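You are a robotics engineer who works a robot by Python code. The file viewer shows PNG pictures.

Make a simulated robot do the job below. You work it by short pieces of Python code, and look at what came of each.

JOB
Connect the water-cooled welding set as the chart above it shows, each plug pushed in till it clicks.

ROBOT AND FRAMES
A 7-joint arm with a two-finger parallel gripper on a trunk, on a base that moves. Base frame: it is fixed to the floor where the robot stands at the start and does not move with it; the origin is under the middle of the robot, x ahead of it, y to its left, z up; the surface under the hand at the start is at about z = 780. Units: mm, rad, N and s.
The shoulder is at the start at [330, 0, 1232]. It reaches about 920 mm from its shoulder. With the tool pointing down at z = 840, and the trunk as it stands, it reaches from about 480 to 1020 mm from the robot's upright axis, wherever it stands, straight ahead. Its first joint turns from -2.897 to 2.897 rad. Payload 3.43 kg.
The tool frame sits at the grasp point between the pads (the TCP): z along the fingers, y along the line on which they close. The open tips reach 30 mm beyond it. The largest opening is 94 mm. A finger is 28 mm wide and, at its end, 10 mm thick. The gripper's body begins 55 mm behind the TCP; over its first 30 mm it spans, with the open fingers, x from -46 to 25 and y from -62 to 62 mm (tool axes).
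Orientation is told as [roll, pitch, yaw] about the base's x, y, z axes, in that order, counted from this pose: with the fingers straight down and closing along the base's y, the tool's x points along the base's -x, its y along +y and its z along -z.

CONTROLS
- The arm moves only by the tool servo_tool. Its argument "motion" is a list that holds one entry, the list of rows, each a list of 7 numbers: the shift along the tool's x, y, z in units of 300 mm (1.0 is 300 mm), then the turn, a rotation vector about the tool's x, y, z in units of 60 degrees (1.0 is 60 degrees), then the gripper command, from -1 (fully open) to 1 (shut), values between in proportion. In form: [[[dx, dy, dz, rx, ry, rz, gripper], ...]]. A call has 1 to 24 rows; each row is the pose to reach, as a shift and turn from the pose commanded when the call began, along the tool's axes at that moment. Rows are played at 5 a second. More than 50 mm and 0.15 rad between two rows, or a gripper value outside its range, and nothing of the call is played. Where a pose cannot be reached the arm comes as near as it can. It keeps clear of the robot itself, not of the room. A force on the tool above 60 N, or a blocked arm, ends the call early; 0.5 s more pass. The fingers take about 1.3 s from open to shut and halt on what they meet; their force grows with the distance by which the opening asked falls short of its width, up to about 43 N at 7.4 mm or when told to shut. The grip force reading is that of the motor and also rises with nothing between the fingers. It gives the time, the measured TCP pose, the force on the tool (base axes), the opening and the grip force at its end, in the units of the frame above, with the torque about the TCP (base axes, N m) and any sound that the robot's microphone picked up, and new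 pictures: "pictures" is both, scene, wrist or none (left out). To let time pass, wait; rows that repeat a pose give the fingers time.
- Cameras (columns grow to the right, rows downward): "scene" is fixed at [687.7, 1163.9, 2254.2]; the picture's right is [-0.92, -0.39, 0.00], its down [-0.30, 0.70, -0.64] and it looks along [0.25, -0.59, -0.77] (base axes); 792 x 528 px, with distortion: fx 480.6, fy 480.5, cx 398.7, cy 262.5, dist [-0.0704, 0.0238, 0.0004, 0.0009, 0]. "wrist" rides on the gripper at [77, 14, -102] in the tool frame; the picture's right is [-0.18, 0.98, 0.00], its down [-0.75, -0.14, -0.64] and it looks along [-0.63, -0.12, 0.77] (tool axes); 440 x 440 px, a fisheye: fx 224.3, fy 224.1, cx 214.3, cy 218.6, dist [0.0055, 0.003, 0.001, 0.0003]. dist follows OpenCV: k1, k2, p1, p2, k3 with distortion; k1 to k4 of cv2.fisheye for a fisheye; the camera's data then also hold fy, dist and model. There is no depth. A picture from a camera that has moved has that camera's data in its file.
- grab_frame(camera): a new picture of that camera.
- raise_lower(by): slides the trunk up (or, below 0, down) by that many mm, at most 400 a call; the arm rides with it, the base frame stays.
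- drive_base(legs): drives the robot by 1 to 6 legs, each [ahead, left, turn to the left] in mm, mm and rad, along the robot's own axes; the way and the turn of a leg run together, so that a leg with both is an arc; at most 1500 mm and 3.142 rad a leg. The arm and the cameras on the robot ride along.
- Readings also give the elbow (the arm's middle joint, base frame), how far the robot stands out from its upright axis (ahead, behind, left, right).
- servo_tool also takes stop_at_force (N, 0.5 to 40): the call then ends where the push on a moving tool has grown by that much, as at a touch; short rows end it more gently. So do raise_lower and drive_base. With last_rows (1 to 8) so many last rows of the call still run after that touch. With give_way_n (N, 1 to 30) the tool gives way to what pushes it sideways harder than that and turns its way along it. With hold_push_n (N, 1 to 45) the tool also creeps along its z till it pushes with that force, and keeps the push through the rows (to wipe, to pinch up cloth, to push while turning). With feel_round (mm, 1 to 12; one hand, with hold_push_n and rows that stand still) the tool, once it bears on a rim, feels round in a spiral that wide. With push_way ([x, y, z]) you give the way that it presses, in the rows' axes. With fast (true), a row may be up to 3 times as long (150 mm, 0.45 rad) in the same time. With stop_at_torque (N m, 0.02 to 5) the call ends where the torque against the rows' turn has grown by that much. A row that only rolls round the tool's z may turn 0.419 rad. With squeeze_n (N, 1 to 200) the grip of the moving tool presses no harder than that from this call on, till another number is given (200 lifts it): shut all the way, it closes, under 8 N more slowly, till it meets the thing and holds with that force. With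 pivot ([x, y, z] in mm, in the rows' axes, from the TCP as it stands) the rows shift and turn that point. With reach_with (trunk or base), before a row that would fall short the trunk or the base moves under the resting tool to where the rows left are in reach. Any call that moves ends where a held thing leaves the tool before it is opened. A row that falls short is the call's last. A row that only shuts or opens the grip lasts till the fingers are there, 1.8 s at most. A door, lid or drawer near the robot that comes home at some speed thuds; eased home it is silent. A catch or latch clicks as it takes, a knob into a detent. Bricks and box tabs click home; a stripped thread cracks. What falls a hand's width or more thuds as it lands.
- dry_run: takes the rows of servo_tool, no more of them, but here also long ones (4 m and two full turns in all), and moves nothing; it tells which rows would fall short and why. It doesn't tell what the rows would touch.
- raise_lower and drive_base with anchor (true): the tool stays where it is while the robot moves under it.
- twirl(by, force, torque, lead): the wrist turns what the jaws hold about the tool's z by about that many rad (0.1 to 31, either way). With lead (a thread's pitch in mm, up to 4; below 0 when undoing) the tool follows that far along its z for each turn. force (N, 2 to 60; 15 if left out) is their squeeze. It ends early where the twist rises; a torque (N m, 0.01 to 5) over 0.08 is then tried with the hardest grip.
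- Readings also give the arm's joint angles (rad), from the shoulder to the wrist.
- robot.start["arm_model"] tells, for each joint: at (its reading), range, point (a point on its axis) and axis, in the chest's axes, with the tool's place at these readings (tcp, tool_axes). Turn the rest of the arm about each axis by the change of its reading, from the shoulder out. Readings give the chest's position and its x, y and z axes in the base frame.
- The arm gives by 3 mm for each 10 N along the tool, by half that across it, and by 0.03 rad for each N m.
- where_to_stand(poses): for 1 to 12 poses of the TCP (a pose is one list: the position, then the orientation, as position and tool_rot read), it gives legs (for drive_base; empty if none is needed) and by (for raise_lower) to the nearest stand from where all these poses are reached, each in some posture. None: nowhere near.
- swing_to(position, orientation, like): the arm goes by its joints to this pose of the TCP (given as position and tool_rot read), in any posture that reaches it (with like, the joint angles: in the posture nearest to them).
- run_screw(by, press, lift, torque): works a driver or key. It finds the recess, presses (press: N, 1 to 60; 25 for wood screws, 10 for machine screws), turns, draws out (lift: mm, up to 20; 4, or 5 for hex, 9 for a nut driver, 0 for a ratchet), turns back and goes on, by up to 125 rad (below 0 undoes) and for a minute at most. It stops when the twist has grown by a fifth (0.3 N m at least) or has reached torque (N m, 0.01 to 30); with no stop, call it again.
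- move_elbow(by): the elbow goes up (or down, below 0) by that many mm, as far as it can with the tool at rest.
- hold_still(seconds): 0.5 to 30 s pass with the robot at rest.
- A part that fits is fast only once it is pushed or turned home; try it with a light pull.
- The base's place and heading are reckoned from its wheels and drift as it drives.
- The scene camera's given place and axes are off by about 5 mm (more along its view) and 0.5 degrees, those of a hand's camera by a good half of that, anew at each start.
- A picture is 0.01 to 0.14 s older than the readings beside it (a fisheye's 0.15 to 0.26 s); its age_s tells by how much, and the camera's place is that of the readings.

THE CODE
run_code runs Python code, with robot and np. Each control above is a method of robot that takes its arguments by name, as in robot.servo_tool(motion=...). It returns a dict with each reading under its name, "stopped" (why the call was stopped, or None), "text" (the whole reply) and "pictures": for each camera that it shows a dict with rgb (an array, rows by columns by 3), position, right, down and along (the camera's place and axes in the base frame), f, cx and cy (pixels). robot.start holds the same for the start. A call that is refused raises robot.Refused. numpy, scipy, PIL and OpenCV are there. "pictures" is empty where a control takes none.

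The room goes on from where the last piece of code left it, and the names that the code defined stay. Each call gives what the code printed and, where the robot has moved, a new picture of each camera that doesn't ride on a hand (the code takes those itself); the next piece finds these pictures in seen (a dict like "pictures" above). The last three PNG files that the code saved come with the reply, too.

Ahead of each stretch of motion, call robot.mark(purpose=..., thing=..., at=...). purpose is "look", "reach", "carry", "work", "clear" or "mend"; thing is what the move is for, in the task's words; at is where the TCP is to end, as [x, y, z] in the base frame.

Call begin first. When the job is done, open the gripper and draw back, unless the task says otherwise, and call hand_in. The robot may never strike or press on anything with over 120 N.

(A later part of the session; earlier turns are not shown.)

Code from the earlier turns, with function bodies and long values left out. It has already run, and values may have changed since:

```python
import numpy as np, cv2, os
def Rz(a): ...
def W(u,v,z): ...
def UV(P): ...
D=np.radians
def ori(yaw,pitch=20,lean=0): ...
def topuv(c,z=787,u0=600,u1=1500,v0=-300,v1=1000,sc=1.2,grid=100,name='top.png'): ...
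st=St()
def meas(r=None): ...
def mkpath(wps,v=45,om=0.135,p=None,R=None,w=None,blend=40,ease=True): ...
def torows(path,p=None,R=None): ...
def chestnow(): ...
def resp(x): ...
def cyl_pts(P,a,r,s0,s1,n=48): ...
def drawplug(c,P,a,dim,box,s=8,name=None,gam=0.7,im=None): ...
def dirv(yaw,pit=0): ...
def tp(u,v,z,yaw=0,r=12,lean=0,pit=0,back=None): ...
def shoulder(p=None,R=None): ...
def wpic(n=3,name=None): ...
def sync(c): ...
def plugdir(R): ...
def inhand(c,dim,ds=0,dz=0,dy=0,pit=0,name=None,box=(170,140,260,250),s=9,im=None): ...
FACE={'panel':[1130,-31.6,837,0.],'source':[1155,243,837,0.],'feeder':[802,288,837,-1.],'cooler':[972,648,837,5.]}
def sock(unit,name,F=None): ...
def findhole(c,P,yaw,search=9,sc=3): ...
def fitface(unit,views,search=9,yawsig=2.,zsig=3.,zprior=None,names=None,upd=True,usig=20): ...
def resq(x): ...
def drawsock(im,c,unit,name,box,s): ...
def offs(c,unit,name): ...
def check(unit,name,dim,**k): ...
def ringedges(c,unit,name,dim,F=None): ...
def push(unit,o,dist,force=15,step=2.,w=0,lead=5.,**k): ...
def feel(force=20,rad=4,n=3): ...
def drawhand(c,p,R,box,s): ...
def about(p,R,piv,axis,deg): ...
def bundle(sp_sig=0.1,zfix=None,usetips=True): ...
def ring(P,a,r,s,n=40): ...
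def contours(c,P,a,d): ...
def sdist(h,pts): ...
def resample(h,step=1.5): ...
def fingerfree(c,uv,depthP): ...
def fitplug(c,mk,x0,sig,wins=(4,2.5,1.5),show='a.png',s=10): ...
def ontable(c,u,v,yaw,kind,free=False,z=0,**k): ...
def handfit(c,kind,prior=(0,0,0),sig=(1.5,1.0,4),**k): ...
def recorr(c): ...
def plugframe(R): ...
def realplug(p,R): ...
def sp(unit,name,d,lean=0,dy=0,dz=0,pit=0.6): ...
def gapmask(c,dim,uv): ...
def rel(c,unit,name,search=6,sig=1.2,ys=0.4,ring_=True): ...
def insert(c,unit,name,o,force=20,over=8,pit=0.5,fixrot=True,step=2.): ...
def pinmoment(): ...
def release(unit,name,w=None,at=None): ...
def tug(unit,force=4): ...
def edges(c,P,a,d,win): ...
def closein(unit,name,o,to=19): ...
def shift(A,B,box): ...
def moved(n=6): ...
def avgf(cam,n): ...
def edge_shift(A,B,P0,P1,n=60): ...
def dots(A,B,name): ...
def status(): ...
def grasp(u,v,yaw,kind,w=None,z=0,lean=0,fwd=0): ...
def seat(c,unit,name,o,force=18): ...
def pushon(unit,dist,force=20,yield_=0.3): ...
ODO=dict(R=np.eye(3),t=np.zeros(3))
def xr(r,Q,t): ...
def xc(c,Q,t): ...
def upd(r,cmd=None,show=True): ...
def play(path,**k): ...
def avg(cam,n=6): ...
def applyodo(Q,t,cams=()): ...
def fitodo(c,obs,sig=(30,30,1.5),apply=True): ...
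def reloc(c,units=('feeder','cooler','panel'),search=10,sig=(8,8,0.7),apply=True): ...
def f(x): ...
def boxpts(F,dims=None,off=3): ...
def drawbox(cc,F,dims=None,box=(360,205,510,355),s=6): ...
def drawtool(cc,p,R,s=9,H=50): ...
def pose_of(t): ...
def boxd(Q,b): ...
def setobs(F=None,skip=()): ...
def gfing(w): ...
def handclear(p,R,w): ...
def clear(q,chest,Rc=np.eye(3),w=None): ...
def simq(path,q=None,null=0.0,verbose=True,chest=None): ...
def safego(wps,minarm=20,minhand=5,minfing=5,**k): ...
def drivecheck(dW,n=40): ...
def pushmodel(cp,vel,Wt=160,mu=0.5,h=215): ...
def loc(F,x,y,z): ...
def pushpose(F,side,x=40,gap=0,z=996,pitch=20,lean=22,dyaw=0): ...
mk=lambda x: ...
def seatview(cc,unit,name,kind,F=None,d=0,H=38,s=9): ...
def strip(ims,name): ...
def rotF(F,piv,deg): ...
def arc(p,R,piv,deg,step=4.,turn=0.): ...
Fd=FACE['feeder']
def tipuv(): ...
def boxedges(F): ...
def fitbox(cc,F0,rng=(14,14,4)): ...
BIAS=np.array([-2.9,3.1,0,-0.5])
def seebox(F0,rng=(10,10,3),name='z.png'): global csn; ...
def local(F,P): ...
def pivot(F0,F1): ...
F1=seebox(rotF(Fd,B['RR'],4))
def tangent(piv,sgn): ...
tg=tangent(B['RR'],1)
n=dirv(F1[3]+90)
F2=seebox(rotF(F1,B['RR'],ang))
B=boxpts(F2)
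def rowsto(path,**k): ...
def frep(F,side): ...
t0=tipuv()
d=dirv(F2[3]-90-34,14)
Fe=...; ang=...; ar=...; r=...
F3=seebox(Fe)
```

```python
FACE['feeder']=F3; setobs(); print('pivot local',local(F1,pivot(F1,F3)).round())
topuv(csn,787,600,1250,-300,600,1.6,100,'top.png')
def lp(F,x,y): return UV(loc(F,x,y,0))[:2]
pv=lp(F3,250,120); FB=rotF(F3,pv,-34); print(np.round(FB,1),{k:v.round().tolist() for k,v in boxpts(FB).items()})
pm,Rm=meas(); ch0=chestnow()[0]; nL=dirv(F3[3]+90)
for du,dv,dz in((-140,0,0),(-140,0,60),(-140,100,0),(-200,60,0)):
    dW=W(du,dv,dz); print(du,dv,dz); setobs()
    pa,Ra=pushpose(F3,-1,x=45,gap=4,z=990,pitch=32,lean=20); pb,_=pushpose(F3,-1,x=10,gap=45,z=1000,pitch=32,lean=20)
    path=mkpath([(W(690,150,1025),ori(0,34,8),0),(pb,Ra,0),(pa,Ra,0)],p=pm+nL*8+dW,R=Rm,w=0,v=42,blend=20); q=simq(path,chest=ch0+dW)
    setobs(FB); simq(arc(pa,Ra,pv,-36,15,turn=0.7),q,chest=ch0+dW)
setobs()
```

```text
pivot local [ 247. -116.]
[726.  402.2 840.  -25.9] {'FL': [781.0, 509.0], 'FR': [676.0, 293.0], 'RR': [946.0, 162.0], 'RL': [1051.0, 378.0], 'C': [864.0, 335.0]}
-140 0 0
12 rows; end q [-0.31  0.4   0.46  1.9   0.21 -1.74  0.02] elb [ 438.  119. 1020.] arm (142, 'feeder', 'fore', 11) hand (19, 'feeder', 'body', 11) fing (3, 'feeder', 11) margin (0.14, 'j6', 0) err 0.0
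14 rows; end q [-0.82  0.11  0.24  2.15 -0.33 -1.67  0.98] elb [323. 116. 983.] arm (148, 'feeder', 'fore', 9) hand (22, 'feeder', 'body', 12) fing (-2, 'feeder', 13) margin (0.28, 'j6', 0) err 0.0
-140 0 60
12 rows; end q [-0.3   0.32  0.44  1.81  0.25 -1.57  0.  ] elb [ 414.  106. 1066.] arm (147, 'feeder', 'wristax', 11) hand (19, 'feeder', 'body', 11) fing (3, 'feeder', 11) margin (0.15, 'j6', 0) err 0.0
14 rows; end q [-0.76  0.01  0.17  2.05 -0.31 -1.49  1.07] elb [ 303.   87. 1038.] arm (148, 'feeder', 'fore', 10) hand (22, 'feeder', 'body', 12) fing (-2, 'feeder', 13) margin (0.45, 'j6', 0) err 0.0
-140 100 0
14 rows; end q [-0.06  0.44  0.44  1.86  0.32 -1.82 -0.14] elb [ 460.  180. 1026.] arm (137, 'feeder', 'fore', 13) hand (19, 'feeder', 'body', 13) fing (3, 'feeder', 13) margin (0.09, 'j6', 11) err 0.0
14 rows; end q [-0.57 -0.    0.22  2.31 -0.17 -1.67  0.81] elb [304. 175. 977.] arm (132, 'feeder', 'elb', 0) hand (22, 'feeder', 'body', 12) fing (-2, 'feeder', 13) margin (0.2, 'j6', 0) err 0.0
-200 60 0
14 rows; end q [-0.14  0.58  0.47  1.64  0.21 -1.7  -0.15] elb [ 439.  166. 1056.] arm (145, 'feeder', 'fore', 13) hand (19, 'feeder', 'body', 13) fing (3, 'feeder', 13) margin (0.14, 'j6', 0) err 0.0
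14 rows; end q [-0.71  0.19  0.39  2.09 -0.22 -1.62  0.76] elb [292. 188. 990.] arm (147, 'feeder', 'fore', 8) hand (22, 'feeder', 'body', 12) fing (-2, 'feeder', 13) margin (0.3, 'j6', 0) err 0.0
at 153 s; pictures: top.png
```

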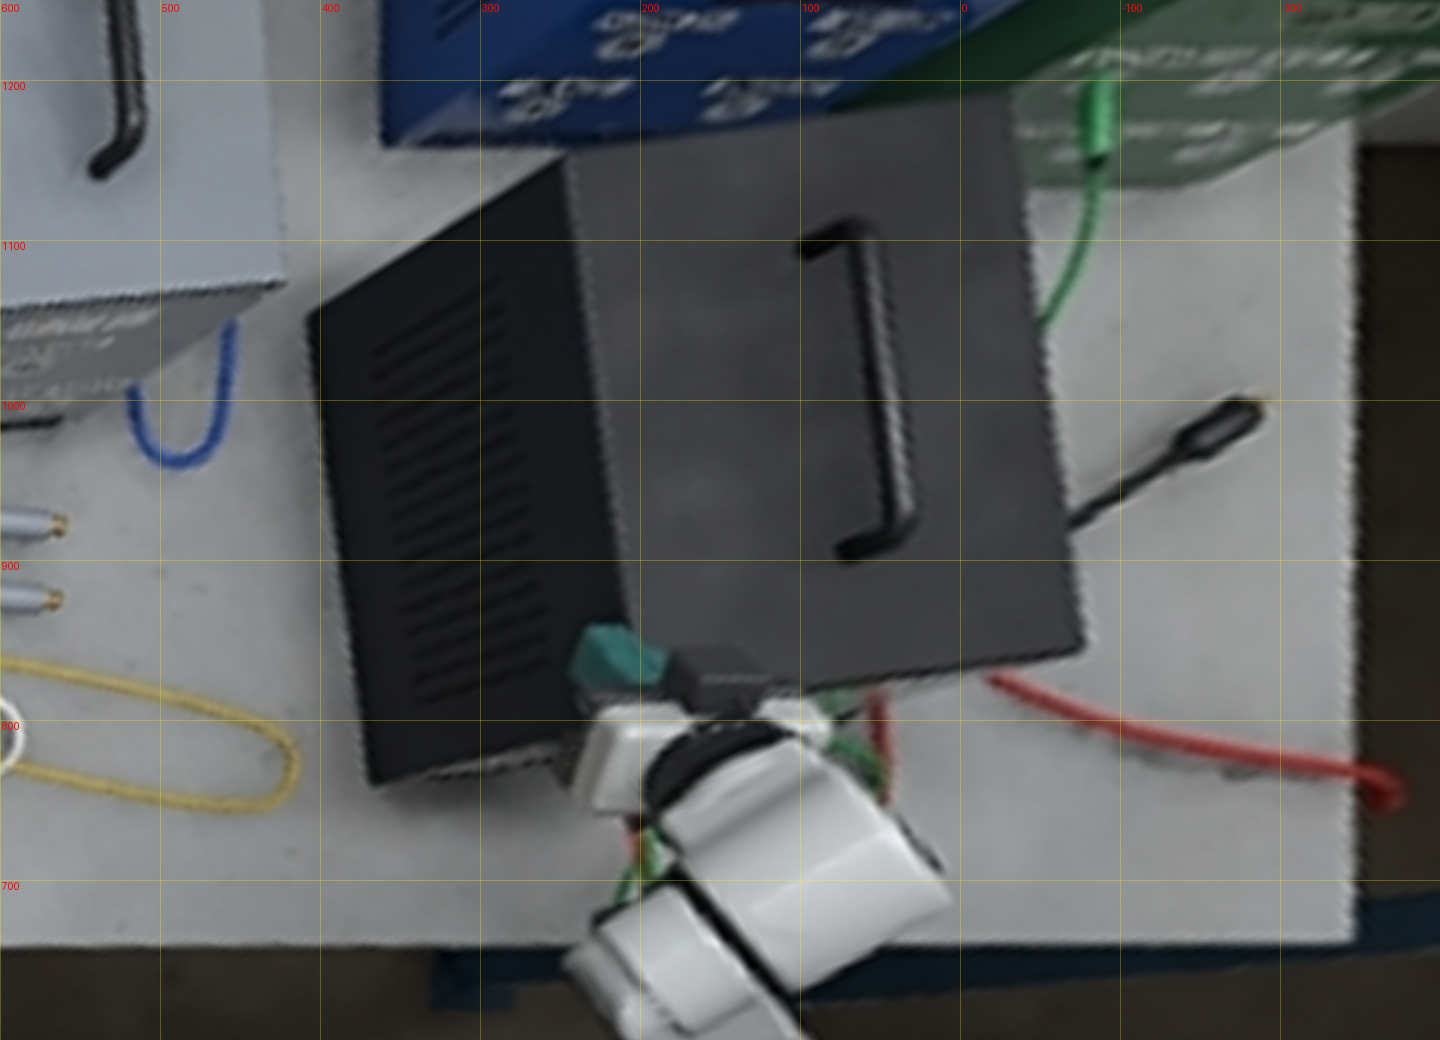

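```python
pm,Rm=meas()
robot.mark(purpose='clear',thing='feeder',at=[float(x) for x in pm+nL*10])
rowsto([((st.p+pm)/2,st.R,0),(pm+nL*2,Rm,0),(pm+nL*10,Rm,0)]); status()
pa,Ra=pushpose(F3,-1,x=45,gap=5,z=990,pitch=32,lean=20); pb,_=pushpose(F3,-1,x=10,gap=45,z=1000,pitch=32,lean=20)
dW=W(-140,0,0); assert drivecheck(dW)>3
robot.mark(purpose='reach',thing='feeder, right wall',at=[float(x) for x in pa])
def drive(dW,**k):
    Rb=ODO['R']@Rz(st.r['robot x, y, heading'][2]); d=Rb.T@dW
    r=robot.drive_base(legs=[[float(d[0]),float(d[1]),0.]],**k); r=upd(r); print(r['robot x, y, heading']); return r
r=drive(dW); assert not r['stopped']
safego([(W(690,150,1025),ori(0,34,8),0),(pb,Ra,0),(pa,Ra,0)],v=42,blend=20,minfing=2)
c=wpic(3,'w.png'); print(tipuv(),local(F3,tipuv()))
```

```text
t154.6 S [ 804.9  388.9 1015. ] F [0.  0.  0.7] M [-0.02  0.03  0.02] w 0.2 34.0 q [-0.84  0.31 -0.17  1.84 -0.64 -1.9   0.78] elb [ 493.  183. 1006.] sh [ 411.   57. 1348.] clr (150, 'elb', 'pGAS') |  ['stops so far: 2, the hardest at 68 N']
drive clearance (8, 'feeder', 'fing', np.float64(0.0))
t156.1 S [ 668.7  392.  1016.1] F [-0.1 -0.  -0.9] M [ 0.    0.   -0.01] w 0.2 33.3 q [-0.84  0.31 -0.17  1.84 -0.64 -1.9   0.78] elb [ 356.  185. 1006.] sh [ 277.   59. 1348.] clr (262, 'wristax', 'feeder') |  ['stops so far: 2, the hardest at 68 N']
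[-46.1, 19.8, -0.004]
12 rows; end q [-0.32  0.39  0.48  1.92  0.21 -1.74  0.02] elb [ 440.  120. 1019.] arm (142, 'feeder', 'fore', 11) hand (19, 'feeder', 'body', 11) fing (5, 'feeder', 11) margin (0.13, 'j6', 0) err 0.0
t158.9 S [861.  119.2 994.9] F [-0.1  0.8 -0.3] M [-0.02 -0.01  0.02] w 0.2 33.2 q [-0.19  0.37  0.32  1.92  0.26 -1.73  0.08] elb [ 439.  102. 1013.] sh [ 278.   59. 1348.] clr (142, 'fore', 'feeder') |  ['stops so far: 2, the hardest at 68 N']
[842.826046   118.5092514  989.87185994] [  48.68807711 -135.392689  ]
at 159 s; pictures: scene, w.png
```

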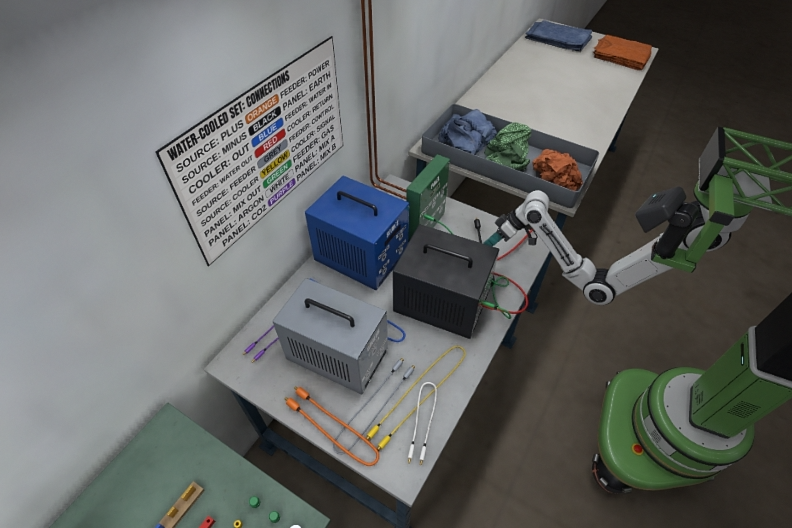

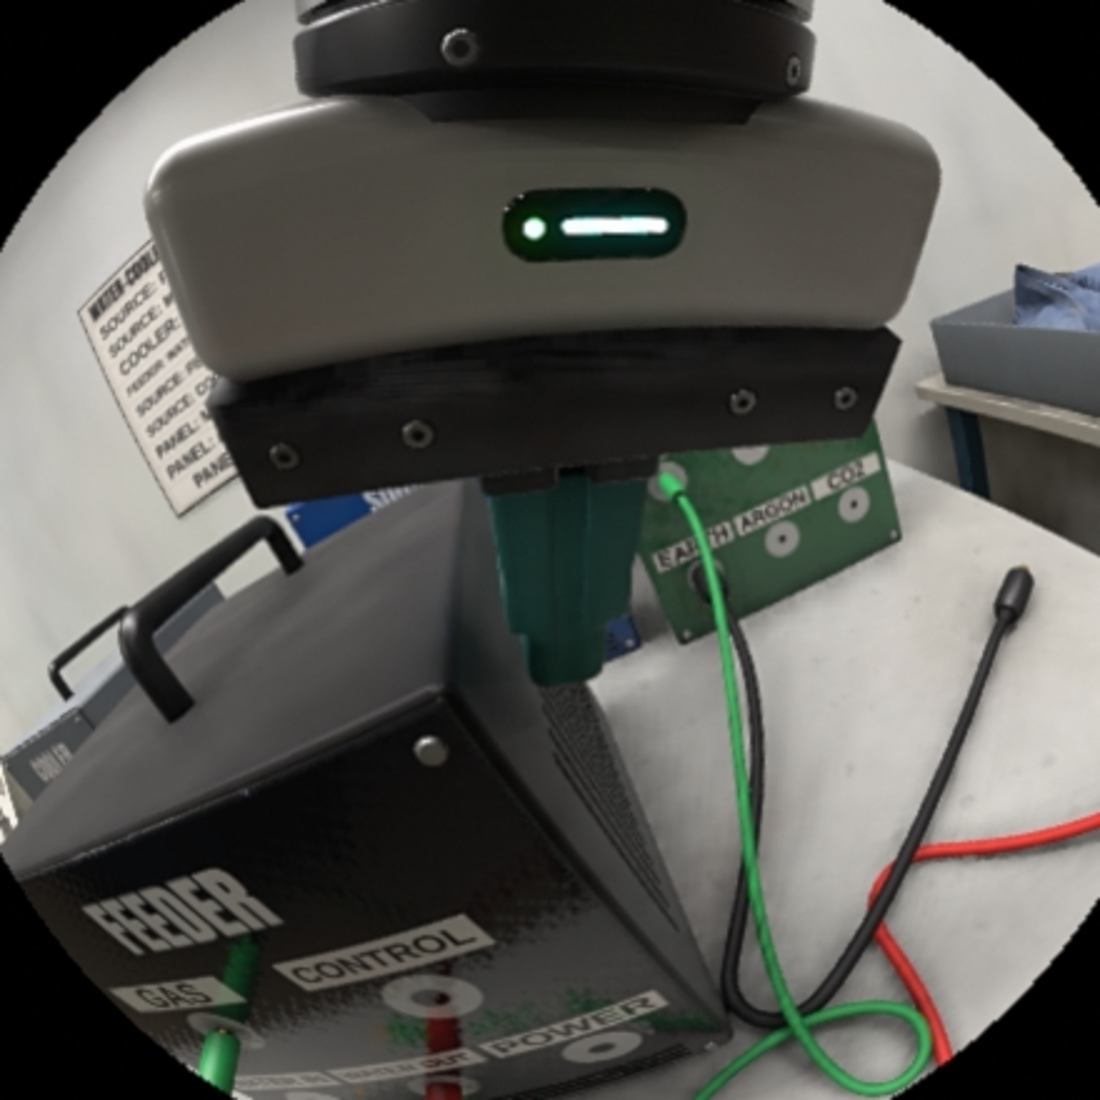

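```python
def slide(side,yaw_to,end='front',pre=True,step=2.2,nmax=9,turn=0.7):
    "side: wall pushed (+1 left); end: which end of it. The feeder pivots about the far corner"
    F=FACE['feeder']; e=1 if end=='front' else -1; sg=side*e; key=('R' if e>0 else 'F')+('R' if side>0 else 'L')
    def axes(F): return -side*dirv(F[3]+90),-e*dirv(F[3])
    def fr(F): f=-np.array(st.r['contact_force']); nn,tt=axes(F); return np.array([f@nn,f@tt,f[2]])
    if pre:
        nn,tt=axes(F); st.p,st.R=meas(); gap=abs(local(F,tipuv())[1])-129.5; d=nn*np.cos(D(36))+tt*np.sin(D(36))+[0,0,0.25]; p1=st.p+nn*(gap+1.5)
        r=rowsto([(st.p+nn*gap*0.6,st.R,0),(p1,st.R,0)]+[(p1+d*x,st.R,0) for x in(3,6,8)],stop_at_force=40); print('preload',fr(F).round(1),r['stopped'])
        if fr(F)[0]<14: return
    for i in range(nmax):
        rem=(yaw_to-F[3])*sg
        if rem<0.8: break
        f=fr(F); f0=np.linalg.norm(f); nn,tt=axes(F); B=boxpts(F); t0=tipuv(); rad=np.linalg.norm(t0[:2]-B[key]); lead=max(0,44-f0)/3.2
        deg=min(rem/1.1+np.degrees(lead/rad),np.degrees(23.9*step/rad)); ar=arc(st.p,st.R,B[key],sg*deg,step,turn=turn)[:24]
        cor=tt*np.clip((0.62*f[0]-f[1])/3.2*0.6,-3,3)+np.array([0,0,np.clip((7-f[2])/3.2*0.6,-3,2 if t0[2]<1004 else 0)])
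        ar=[(p+cor*min(1,(k+1)/8),R,0) for k,(p,R,w) in enumerate(ar)]
        r=rowsto(ar,stop_at_force=float(min(40,58.5-f0))); ang=np.degrees(np.linalg.norm((tipuv()-t0)[:2])/rad)*1.05
        F=seebox(rotF(F,B[key],sg*ang),rng=(7,7,2)); FACE['feeder']=F; setobs(); lo=local(F,tipuv())
        print('  t',r['time_s'],'n,t,up',fr(F).round(1),'|F|',np.linalg.norm(fr(F)).round(1),'tip',lo.round(),tipuv()[2].round(),'q',np.round(r['joint angles'],2),r['stopped'])
        if r['stopped'] or (lo[0]<16 or lo[0]>284): break
pv=lp(F3,250,120)
robot.mark(purpose='work',thing="slide the feeder away from the source's sockets",at=[float(x) for x in arc(st.p,st.R,pv,-34,50)[-1][0]])
slide(-1,-26,nmax=2)
c=wpic(3,'w.png')
```

```text
preload [16.  16.2  3.4] None
feeder [758.1 271.9 840.    1.9] {'FL': [757.0, 392.0], 'FR': [765.0, 152.0], 'RR': [1065.0, 162.0], 'RL': [1057.0, 402.0], 'C': [911.0, 277.0]}
  t 165.2 n,t,up [39.4 21.8  1.9] |F| 45.1 tip [  38. -131.] 991.0 q [-0.33  0.23  0.27  2.08  0.09 -1.66  0.31] None
feeder [755.5 277.8 840.    0.6] {'FL': [757.0, 398.0], 'FR': [760.0, 158.0], 'RR': [1060.0, 161.0], 'RL': [1057.0, 401.0], 'C': [908.0, 279.0]}
  t 166.7 n,t,up [7.1 0.5 0.8] |F| 7.2 tip [  38. -130.] 992.0 q [-0.34  0.22  0.26  2.08  0.05 -1.67  0.34] stopped in row 5: the force on the tool changed by as much as was asked; the commanded pose now lies on the row's line, as far along as the tool got
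at 167 s; pictures: scene, z.png, w.png
```

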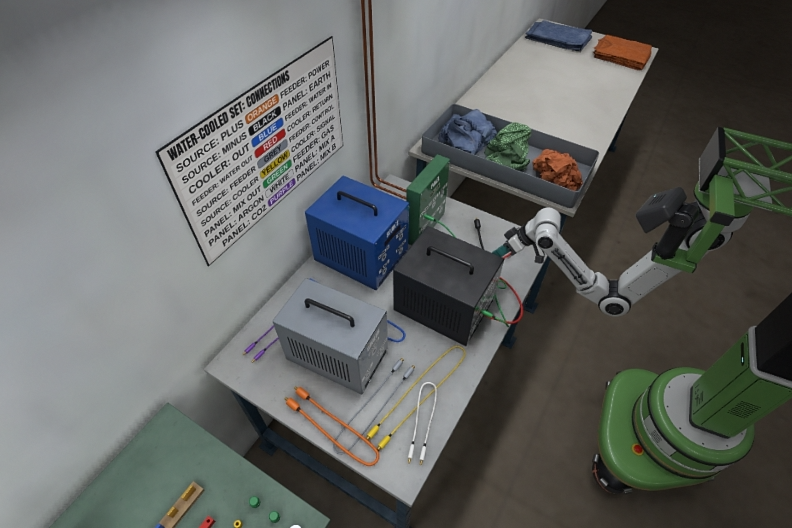

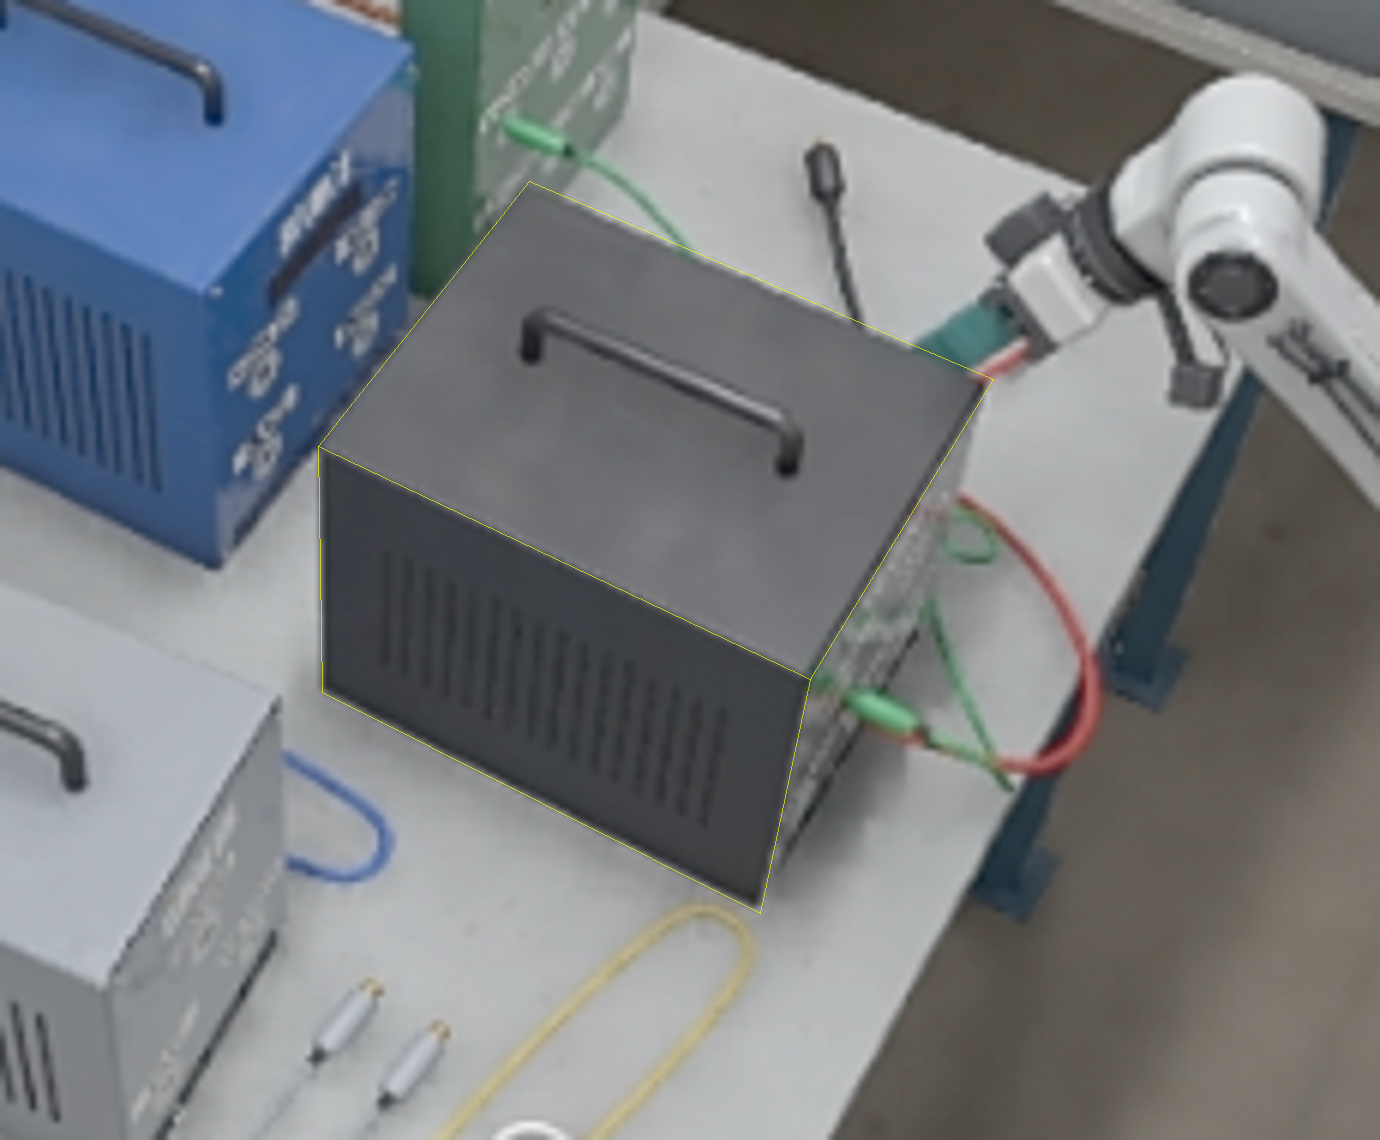

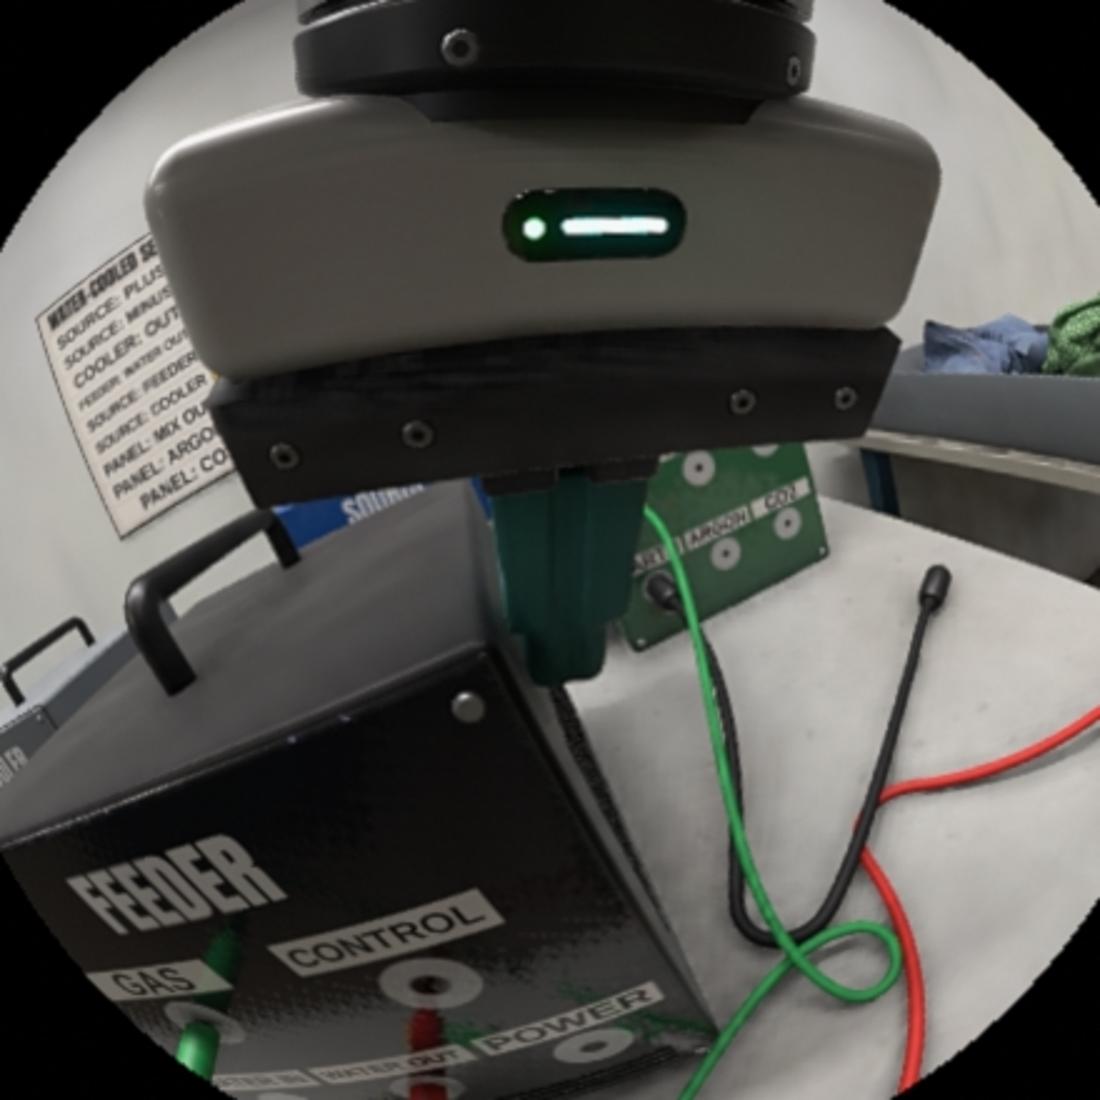

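```python
def slide(side,yaw_to,end='front',pre=True,step=3.2,nmax=9,turn=0.7,upw=0.4,ang0=32):
    F=FACE['feeder']; e=1 if end=='front' else -1; sg=side*e; key=('R' if e>0 else 'F')+('R' if side>0 else 'L')
    def axes(F): return -side*dirv(F[3]+90),-e*dirv(F[3])
    def fr(F): f=-np.array(st.r['contact_force']); nn,tt=axes(F); return np.array([f@nn,f@tt,f[2]])
    if pre:
        nn,tt=axes(F); d=nn*np.cos(D(ang0))+tt*np.sin(D(ang0))+[0,0,upw]; rows=[]; p1=st.p
        if fr(F)[0]<3: st.p,st.R=meas(); gap=abs(local(F,tipuv())[1])-130; p1=st.p+nn*(gap+2.5); rows=[(st.p+nn*gap*0.6,st.R,0),(p1,st.R,0)]
        r=rowsto(rows+[(p1+d*x,st.R,0) for x in(3,5.5,7.5)],stop_at_force=40); print('preload',fr(F).round(1),r['stopped'])
        if fr(F)[0]<12: return
    for i in range(nmax):
        rem=(yaw_to-F[3])*sg
        if rem<0.8: break
        f=fr(F); f0=np.linalg.norm(f); nn,tt=axes(F); B=boxpts(F); t0=tipuv(); rad=np.linalg.norm(t0[:2]-B[key]); lead=max(0,44-f0)/2.8
        deg=min(rem/1.03+np.degrees(lead/rad),np.degrees(23.9*step/rad)); ar=arc(st.p,st.R,B[key],sg*deg,step,turn=turn)[:24]
        cor=(nn*0.4+[0,0,0.3])*lead if f0<36 else tt*np.clip((0.55*f[0]-f[1])/3*0.5,-2,2)+np.array([0,0,np.clip((9-f[2])/3*0.6,-3,2 if t0[2]<1004 else 0)])
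        ar=[(p+cor*min(1,(k+1)/5),R,0) for k,(p,R,w) in enumerate(ar)]
        r=rowsto(ar,stop_at_force=float(min(40,max(17,58.5-f0)))); ang=np.degrees(np.linalg.norm((tipuv()-t0)[:2])/rad)
        F=seebox(rotF(F,B[key],sg*ang),rng=(10,10,3)); FACE['feeder']=F; setobs(); lo=local(F,tipuv())
        print('  t',r['time_s'],'n,t,up',fr(F).round(1),'|F|',np.linalg.norm(fr(F)).round(1),'tip',lo.round(),tipuv()[2].round(),'q',np.round(r['joint angles'],2),r['stopped'])
        if r['stopped'] or (lo[0]<16 or lo[0]>284) or tipuv()[2]>1012: break
slide(-1,-26,nmax=1)
c=wpic(3,'w.png')
```

```text
preload [9.2 8.6 6.8] None
at 168 s; pictures: scene, w.png
```

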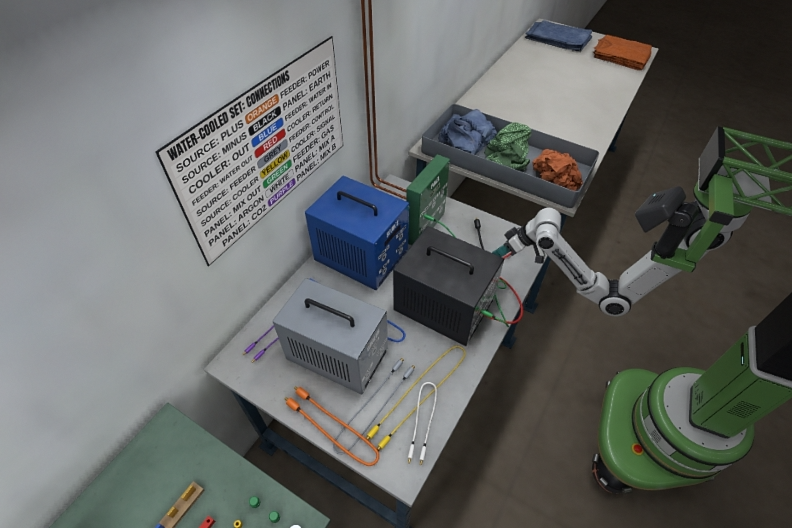

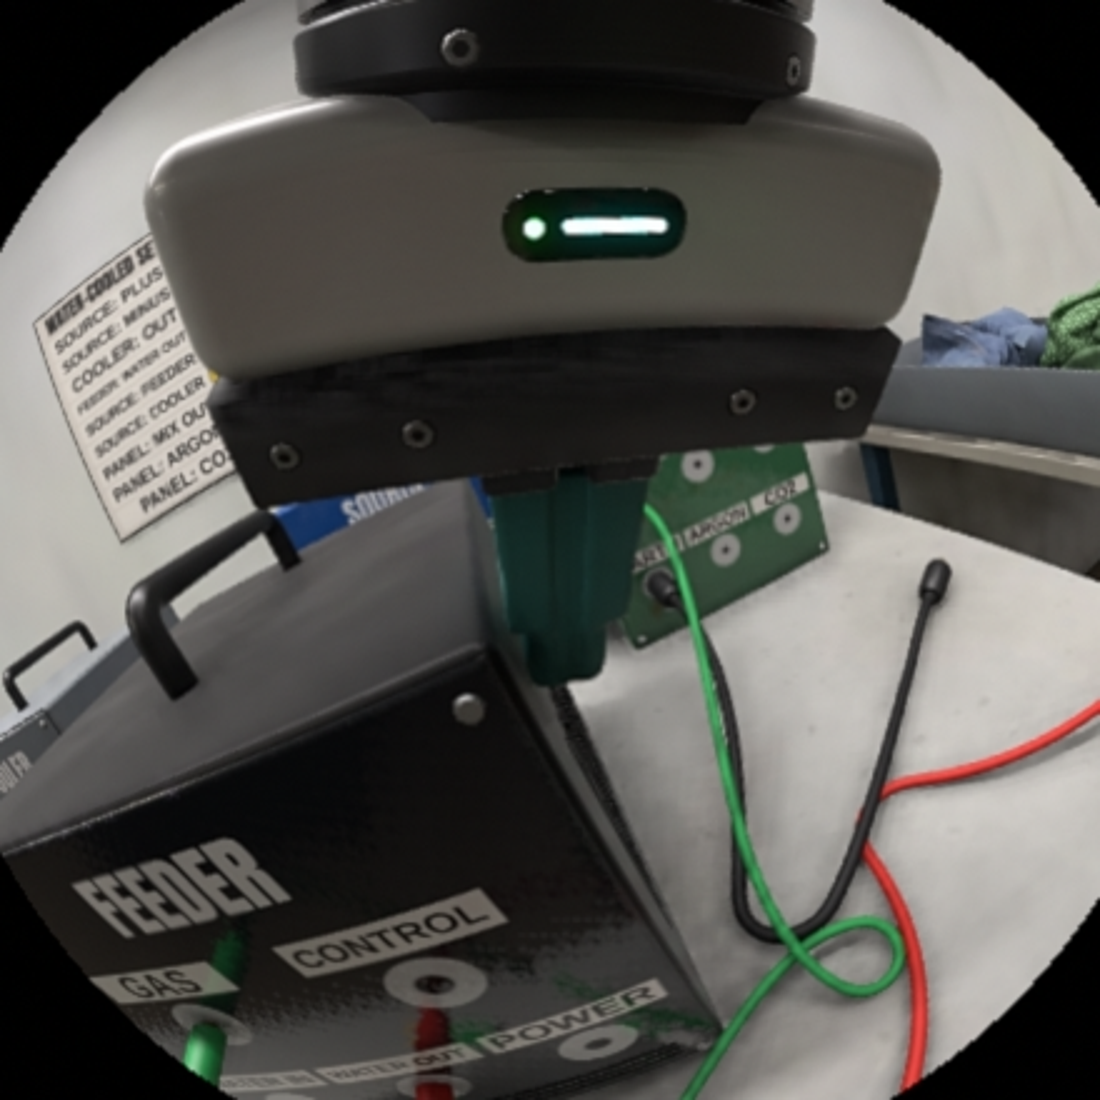

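```python
nn=dirv(FACE['feeder'][3]+90)
r=rowsto([(st.p+nn*2.5,st.R,0),(st.p+nn*4.5,st.R,0)]); print(UV(r['contact_force']).round(1))
slide(-1,-26,pre=False,nmax=1)
c=wpic(3,'w.png')
```

```text
[ 11.  -15.9  -7.2]
feeder [741.5 333.1 840.  -10.3] {'FL': [766.0, 451.0], 'FR': [723.0, 214.0], 'RR': [1018.0, 161.0], 'RL': [1061.0, 397.0], 'C': [892.0, 306.0]}
  t 173.3 n,t,up [40.6 15.9  7.1] |F| 44.2 tip [  31. -130.] 995.0 q [-0.51  0.14  0.14  2.14 -0.23 -1.68  0.69] None
at 174 s; pictures: scene, z.png, w.png
```

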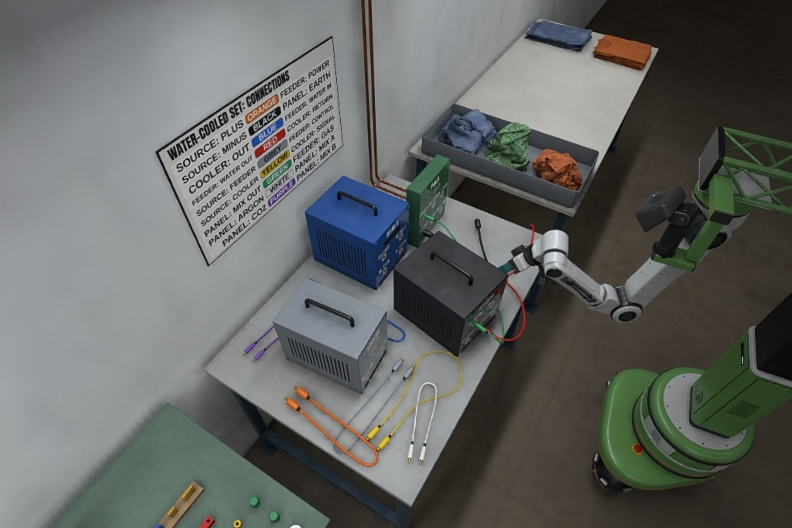

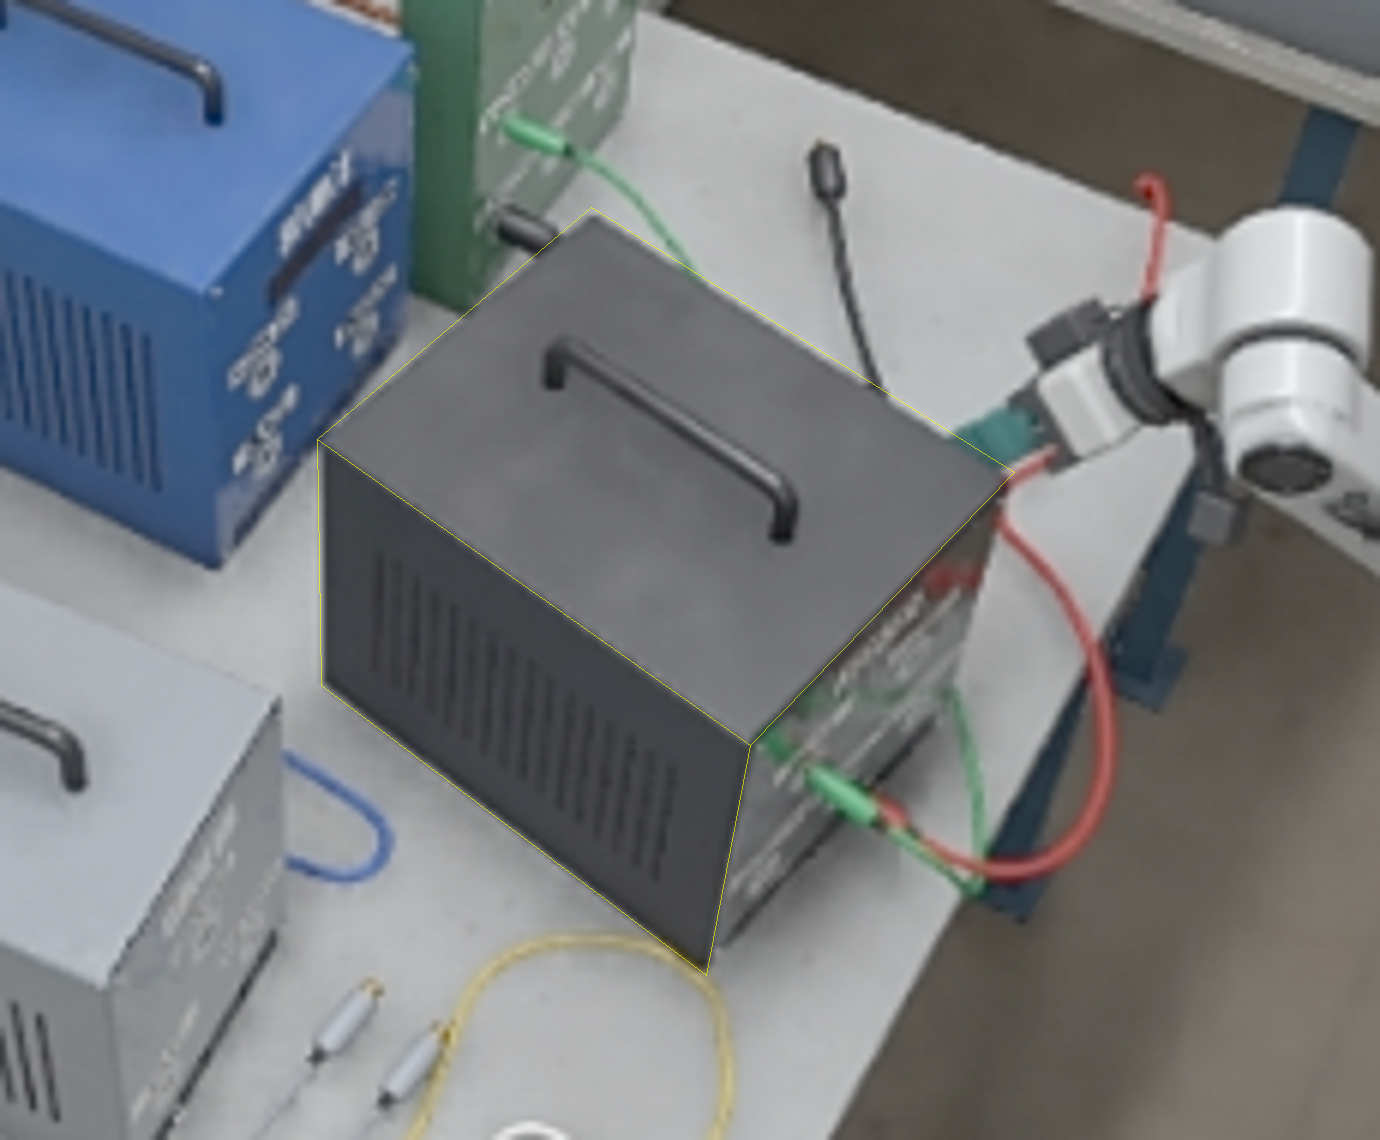

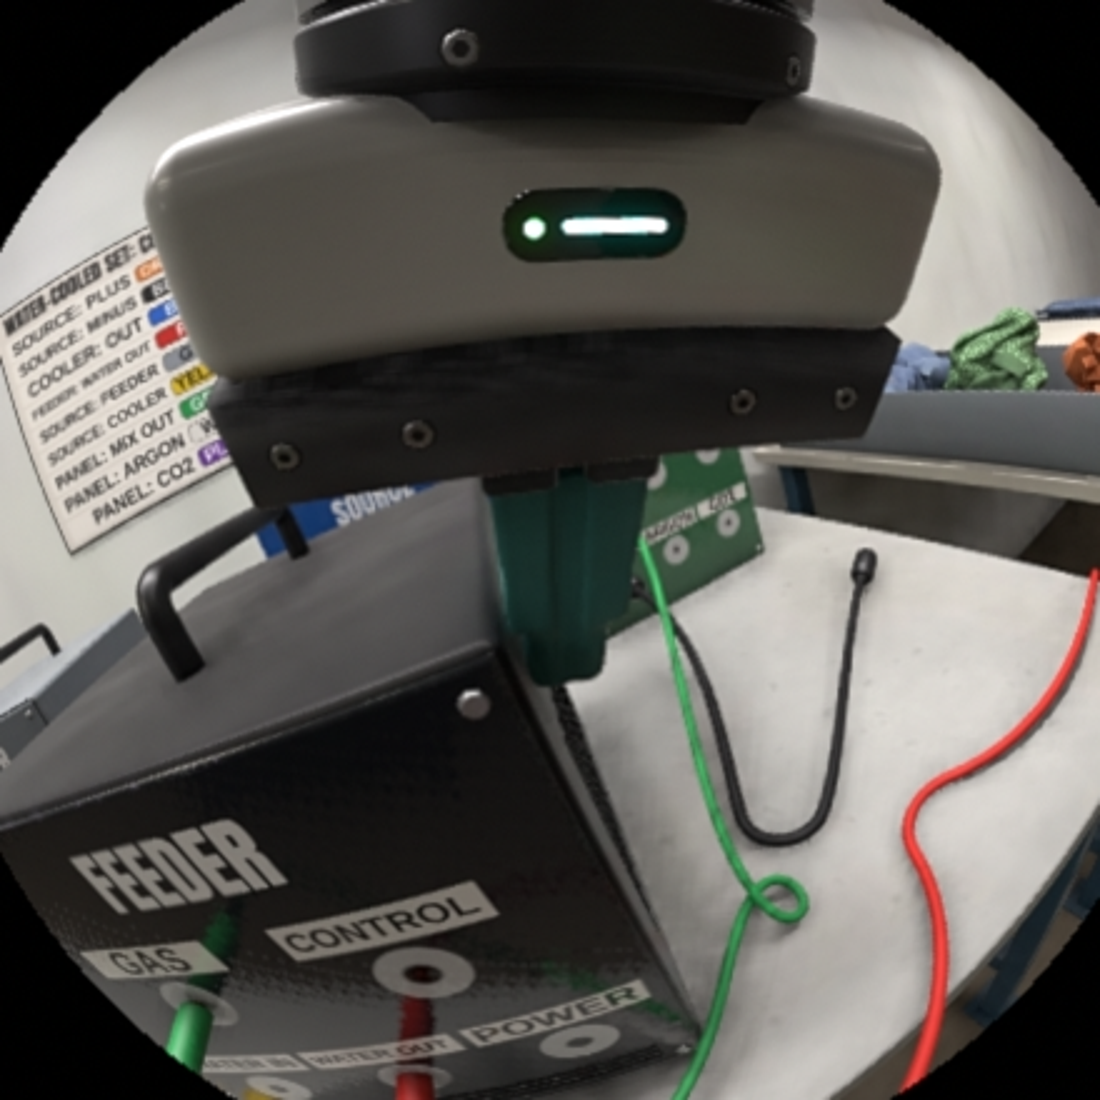

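```python
slide(-1,-26,pre=False,nmax=1,step=3.2)
c=wpic(3,'w.png'); topuv(csn,787,600,1250,-300,1000,1.2,100,'top.png');
```

```text
feeder [737.1 368.3 840.  -17. ] {'FL': [775.0, 482.0], 'FR': [705.0, 253.0], 'RR': [992.0, 165.0], 'RL': [1062.0, 394.0], 'C': [883.0, 323.0]}
  t 176.8 n,t,up [ 4.1 -2.2 -0. ] |F| 4.6 tip [  31. -130.] 994.0 q [-0.58  0.15  0.08  2.12 -0.34 -1.72  0.85] stopped in row 13: the force on the tool changed by as much as was asked; the commanded pose now lies on the row's line, as far along as the tool got
at 177 s; pictures: scene, z.png, w.png, top.png
```

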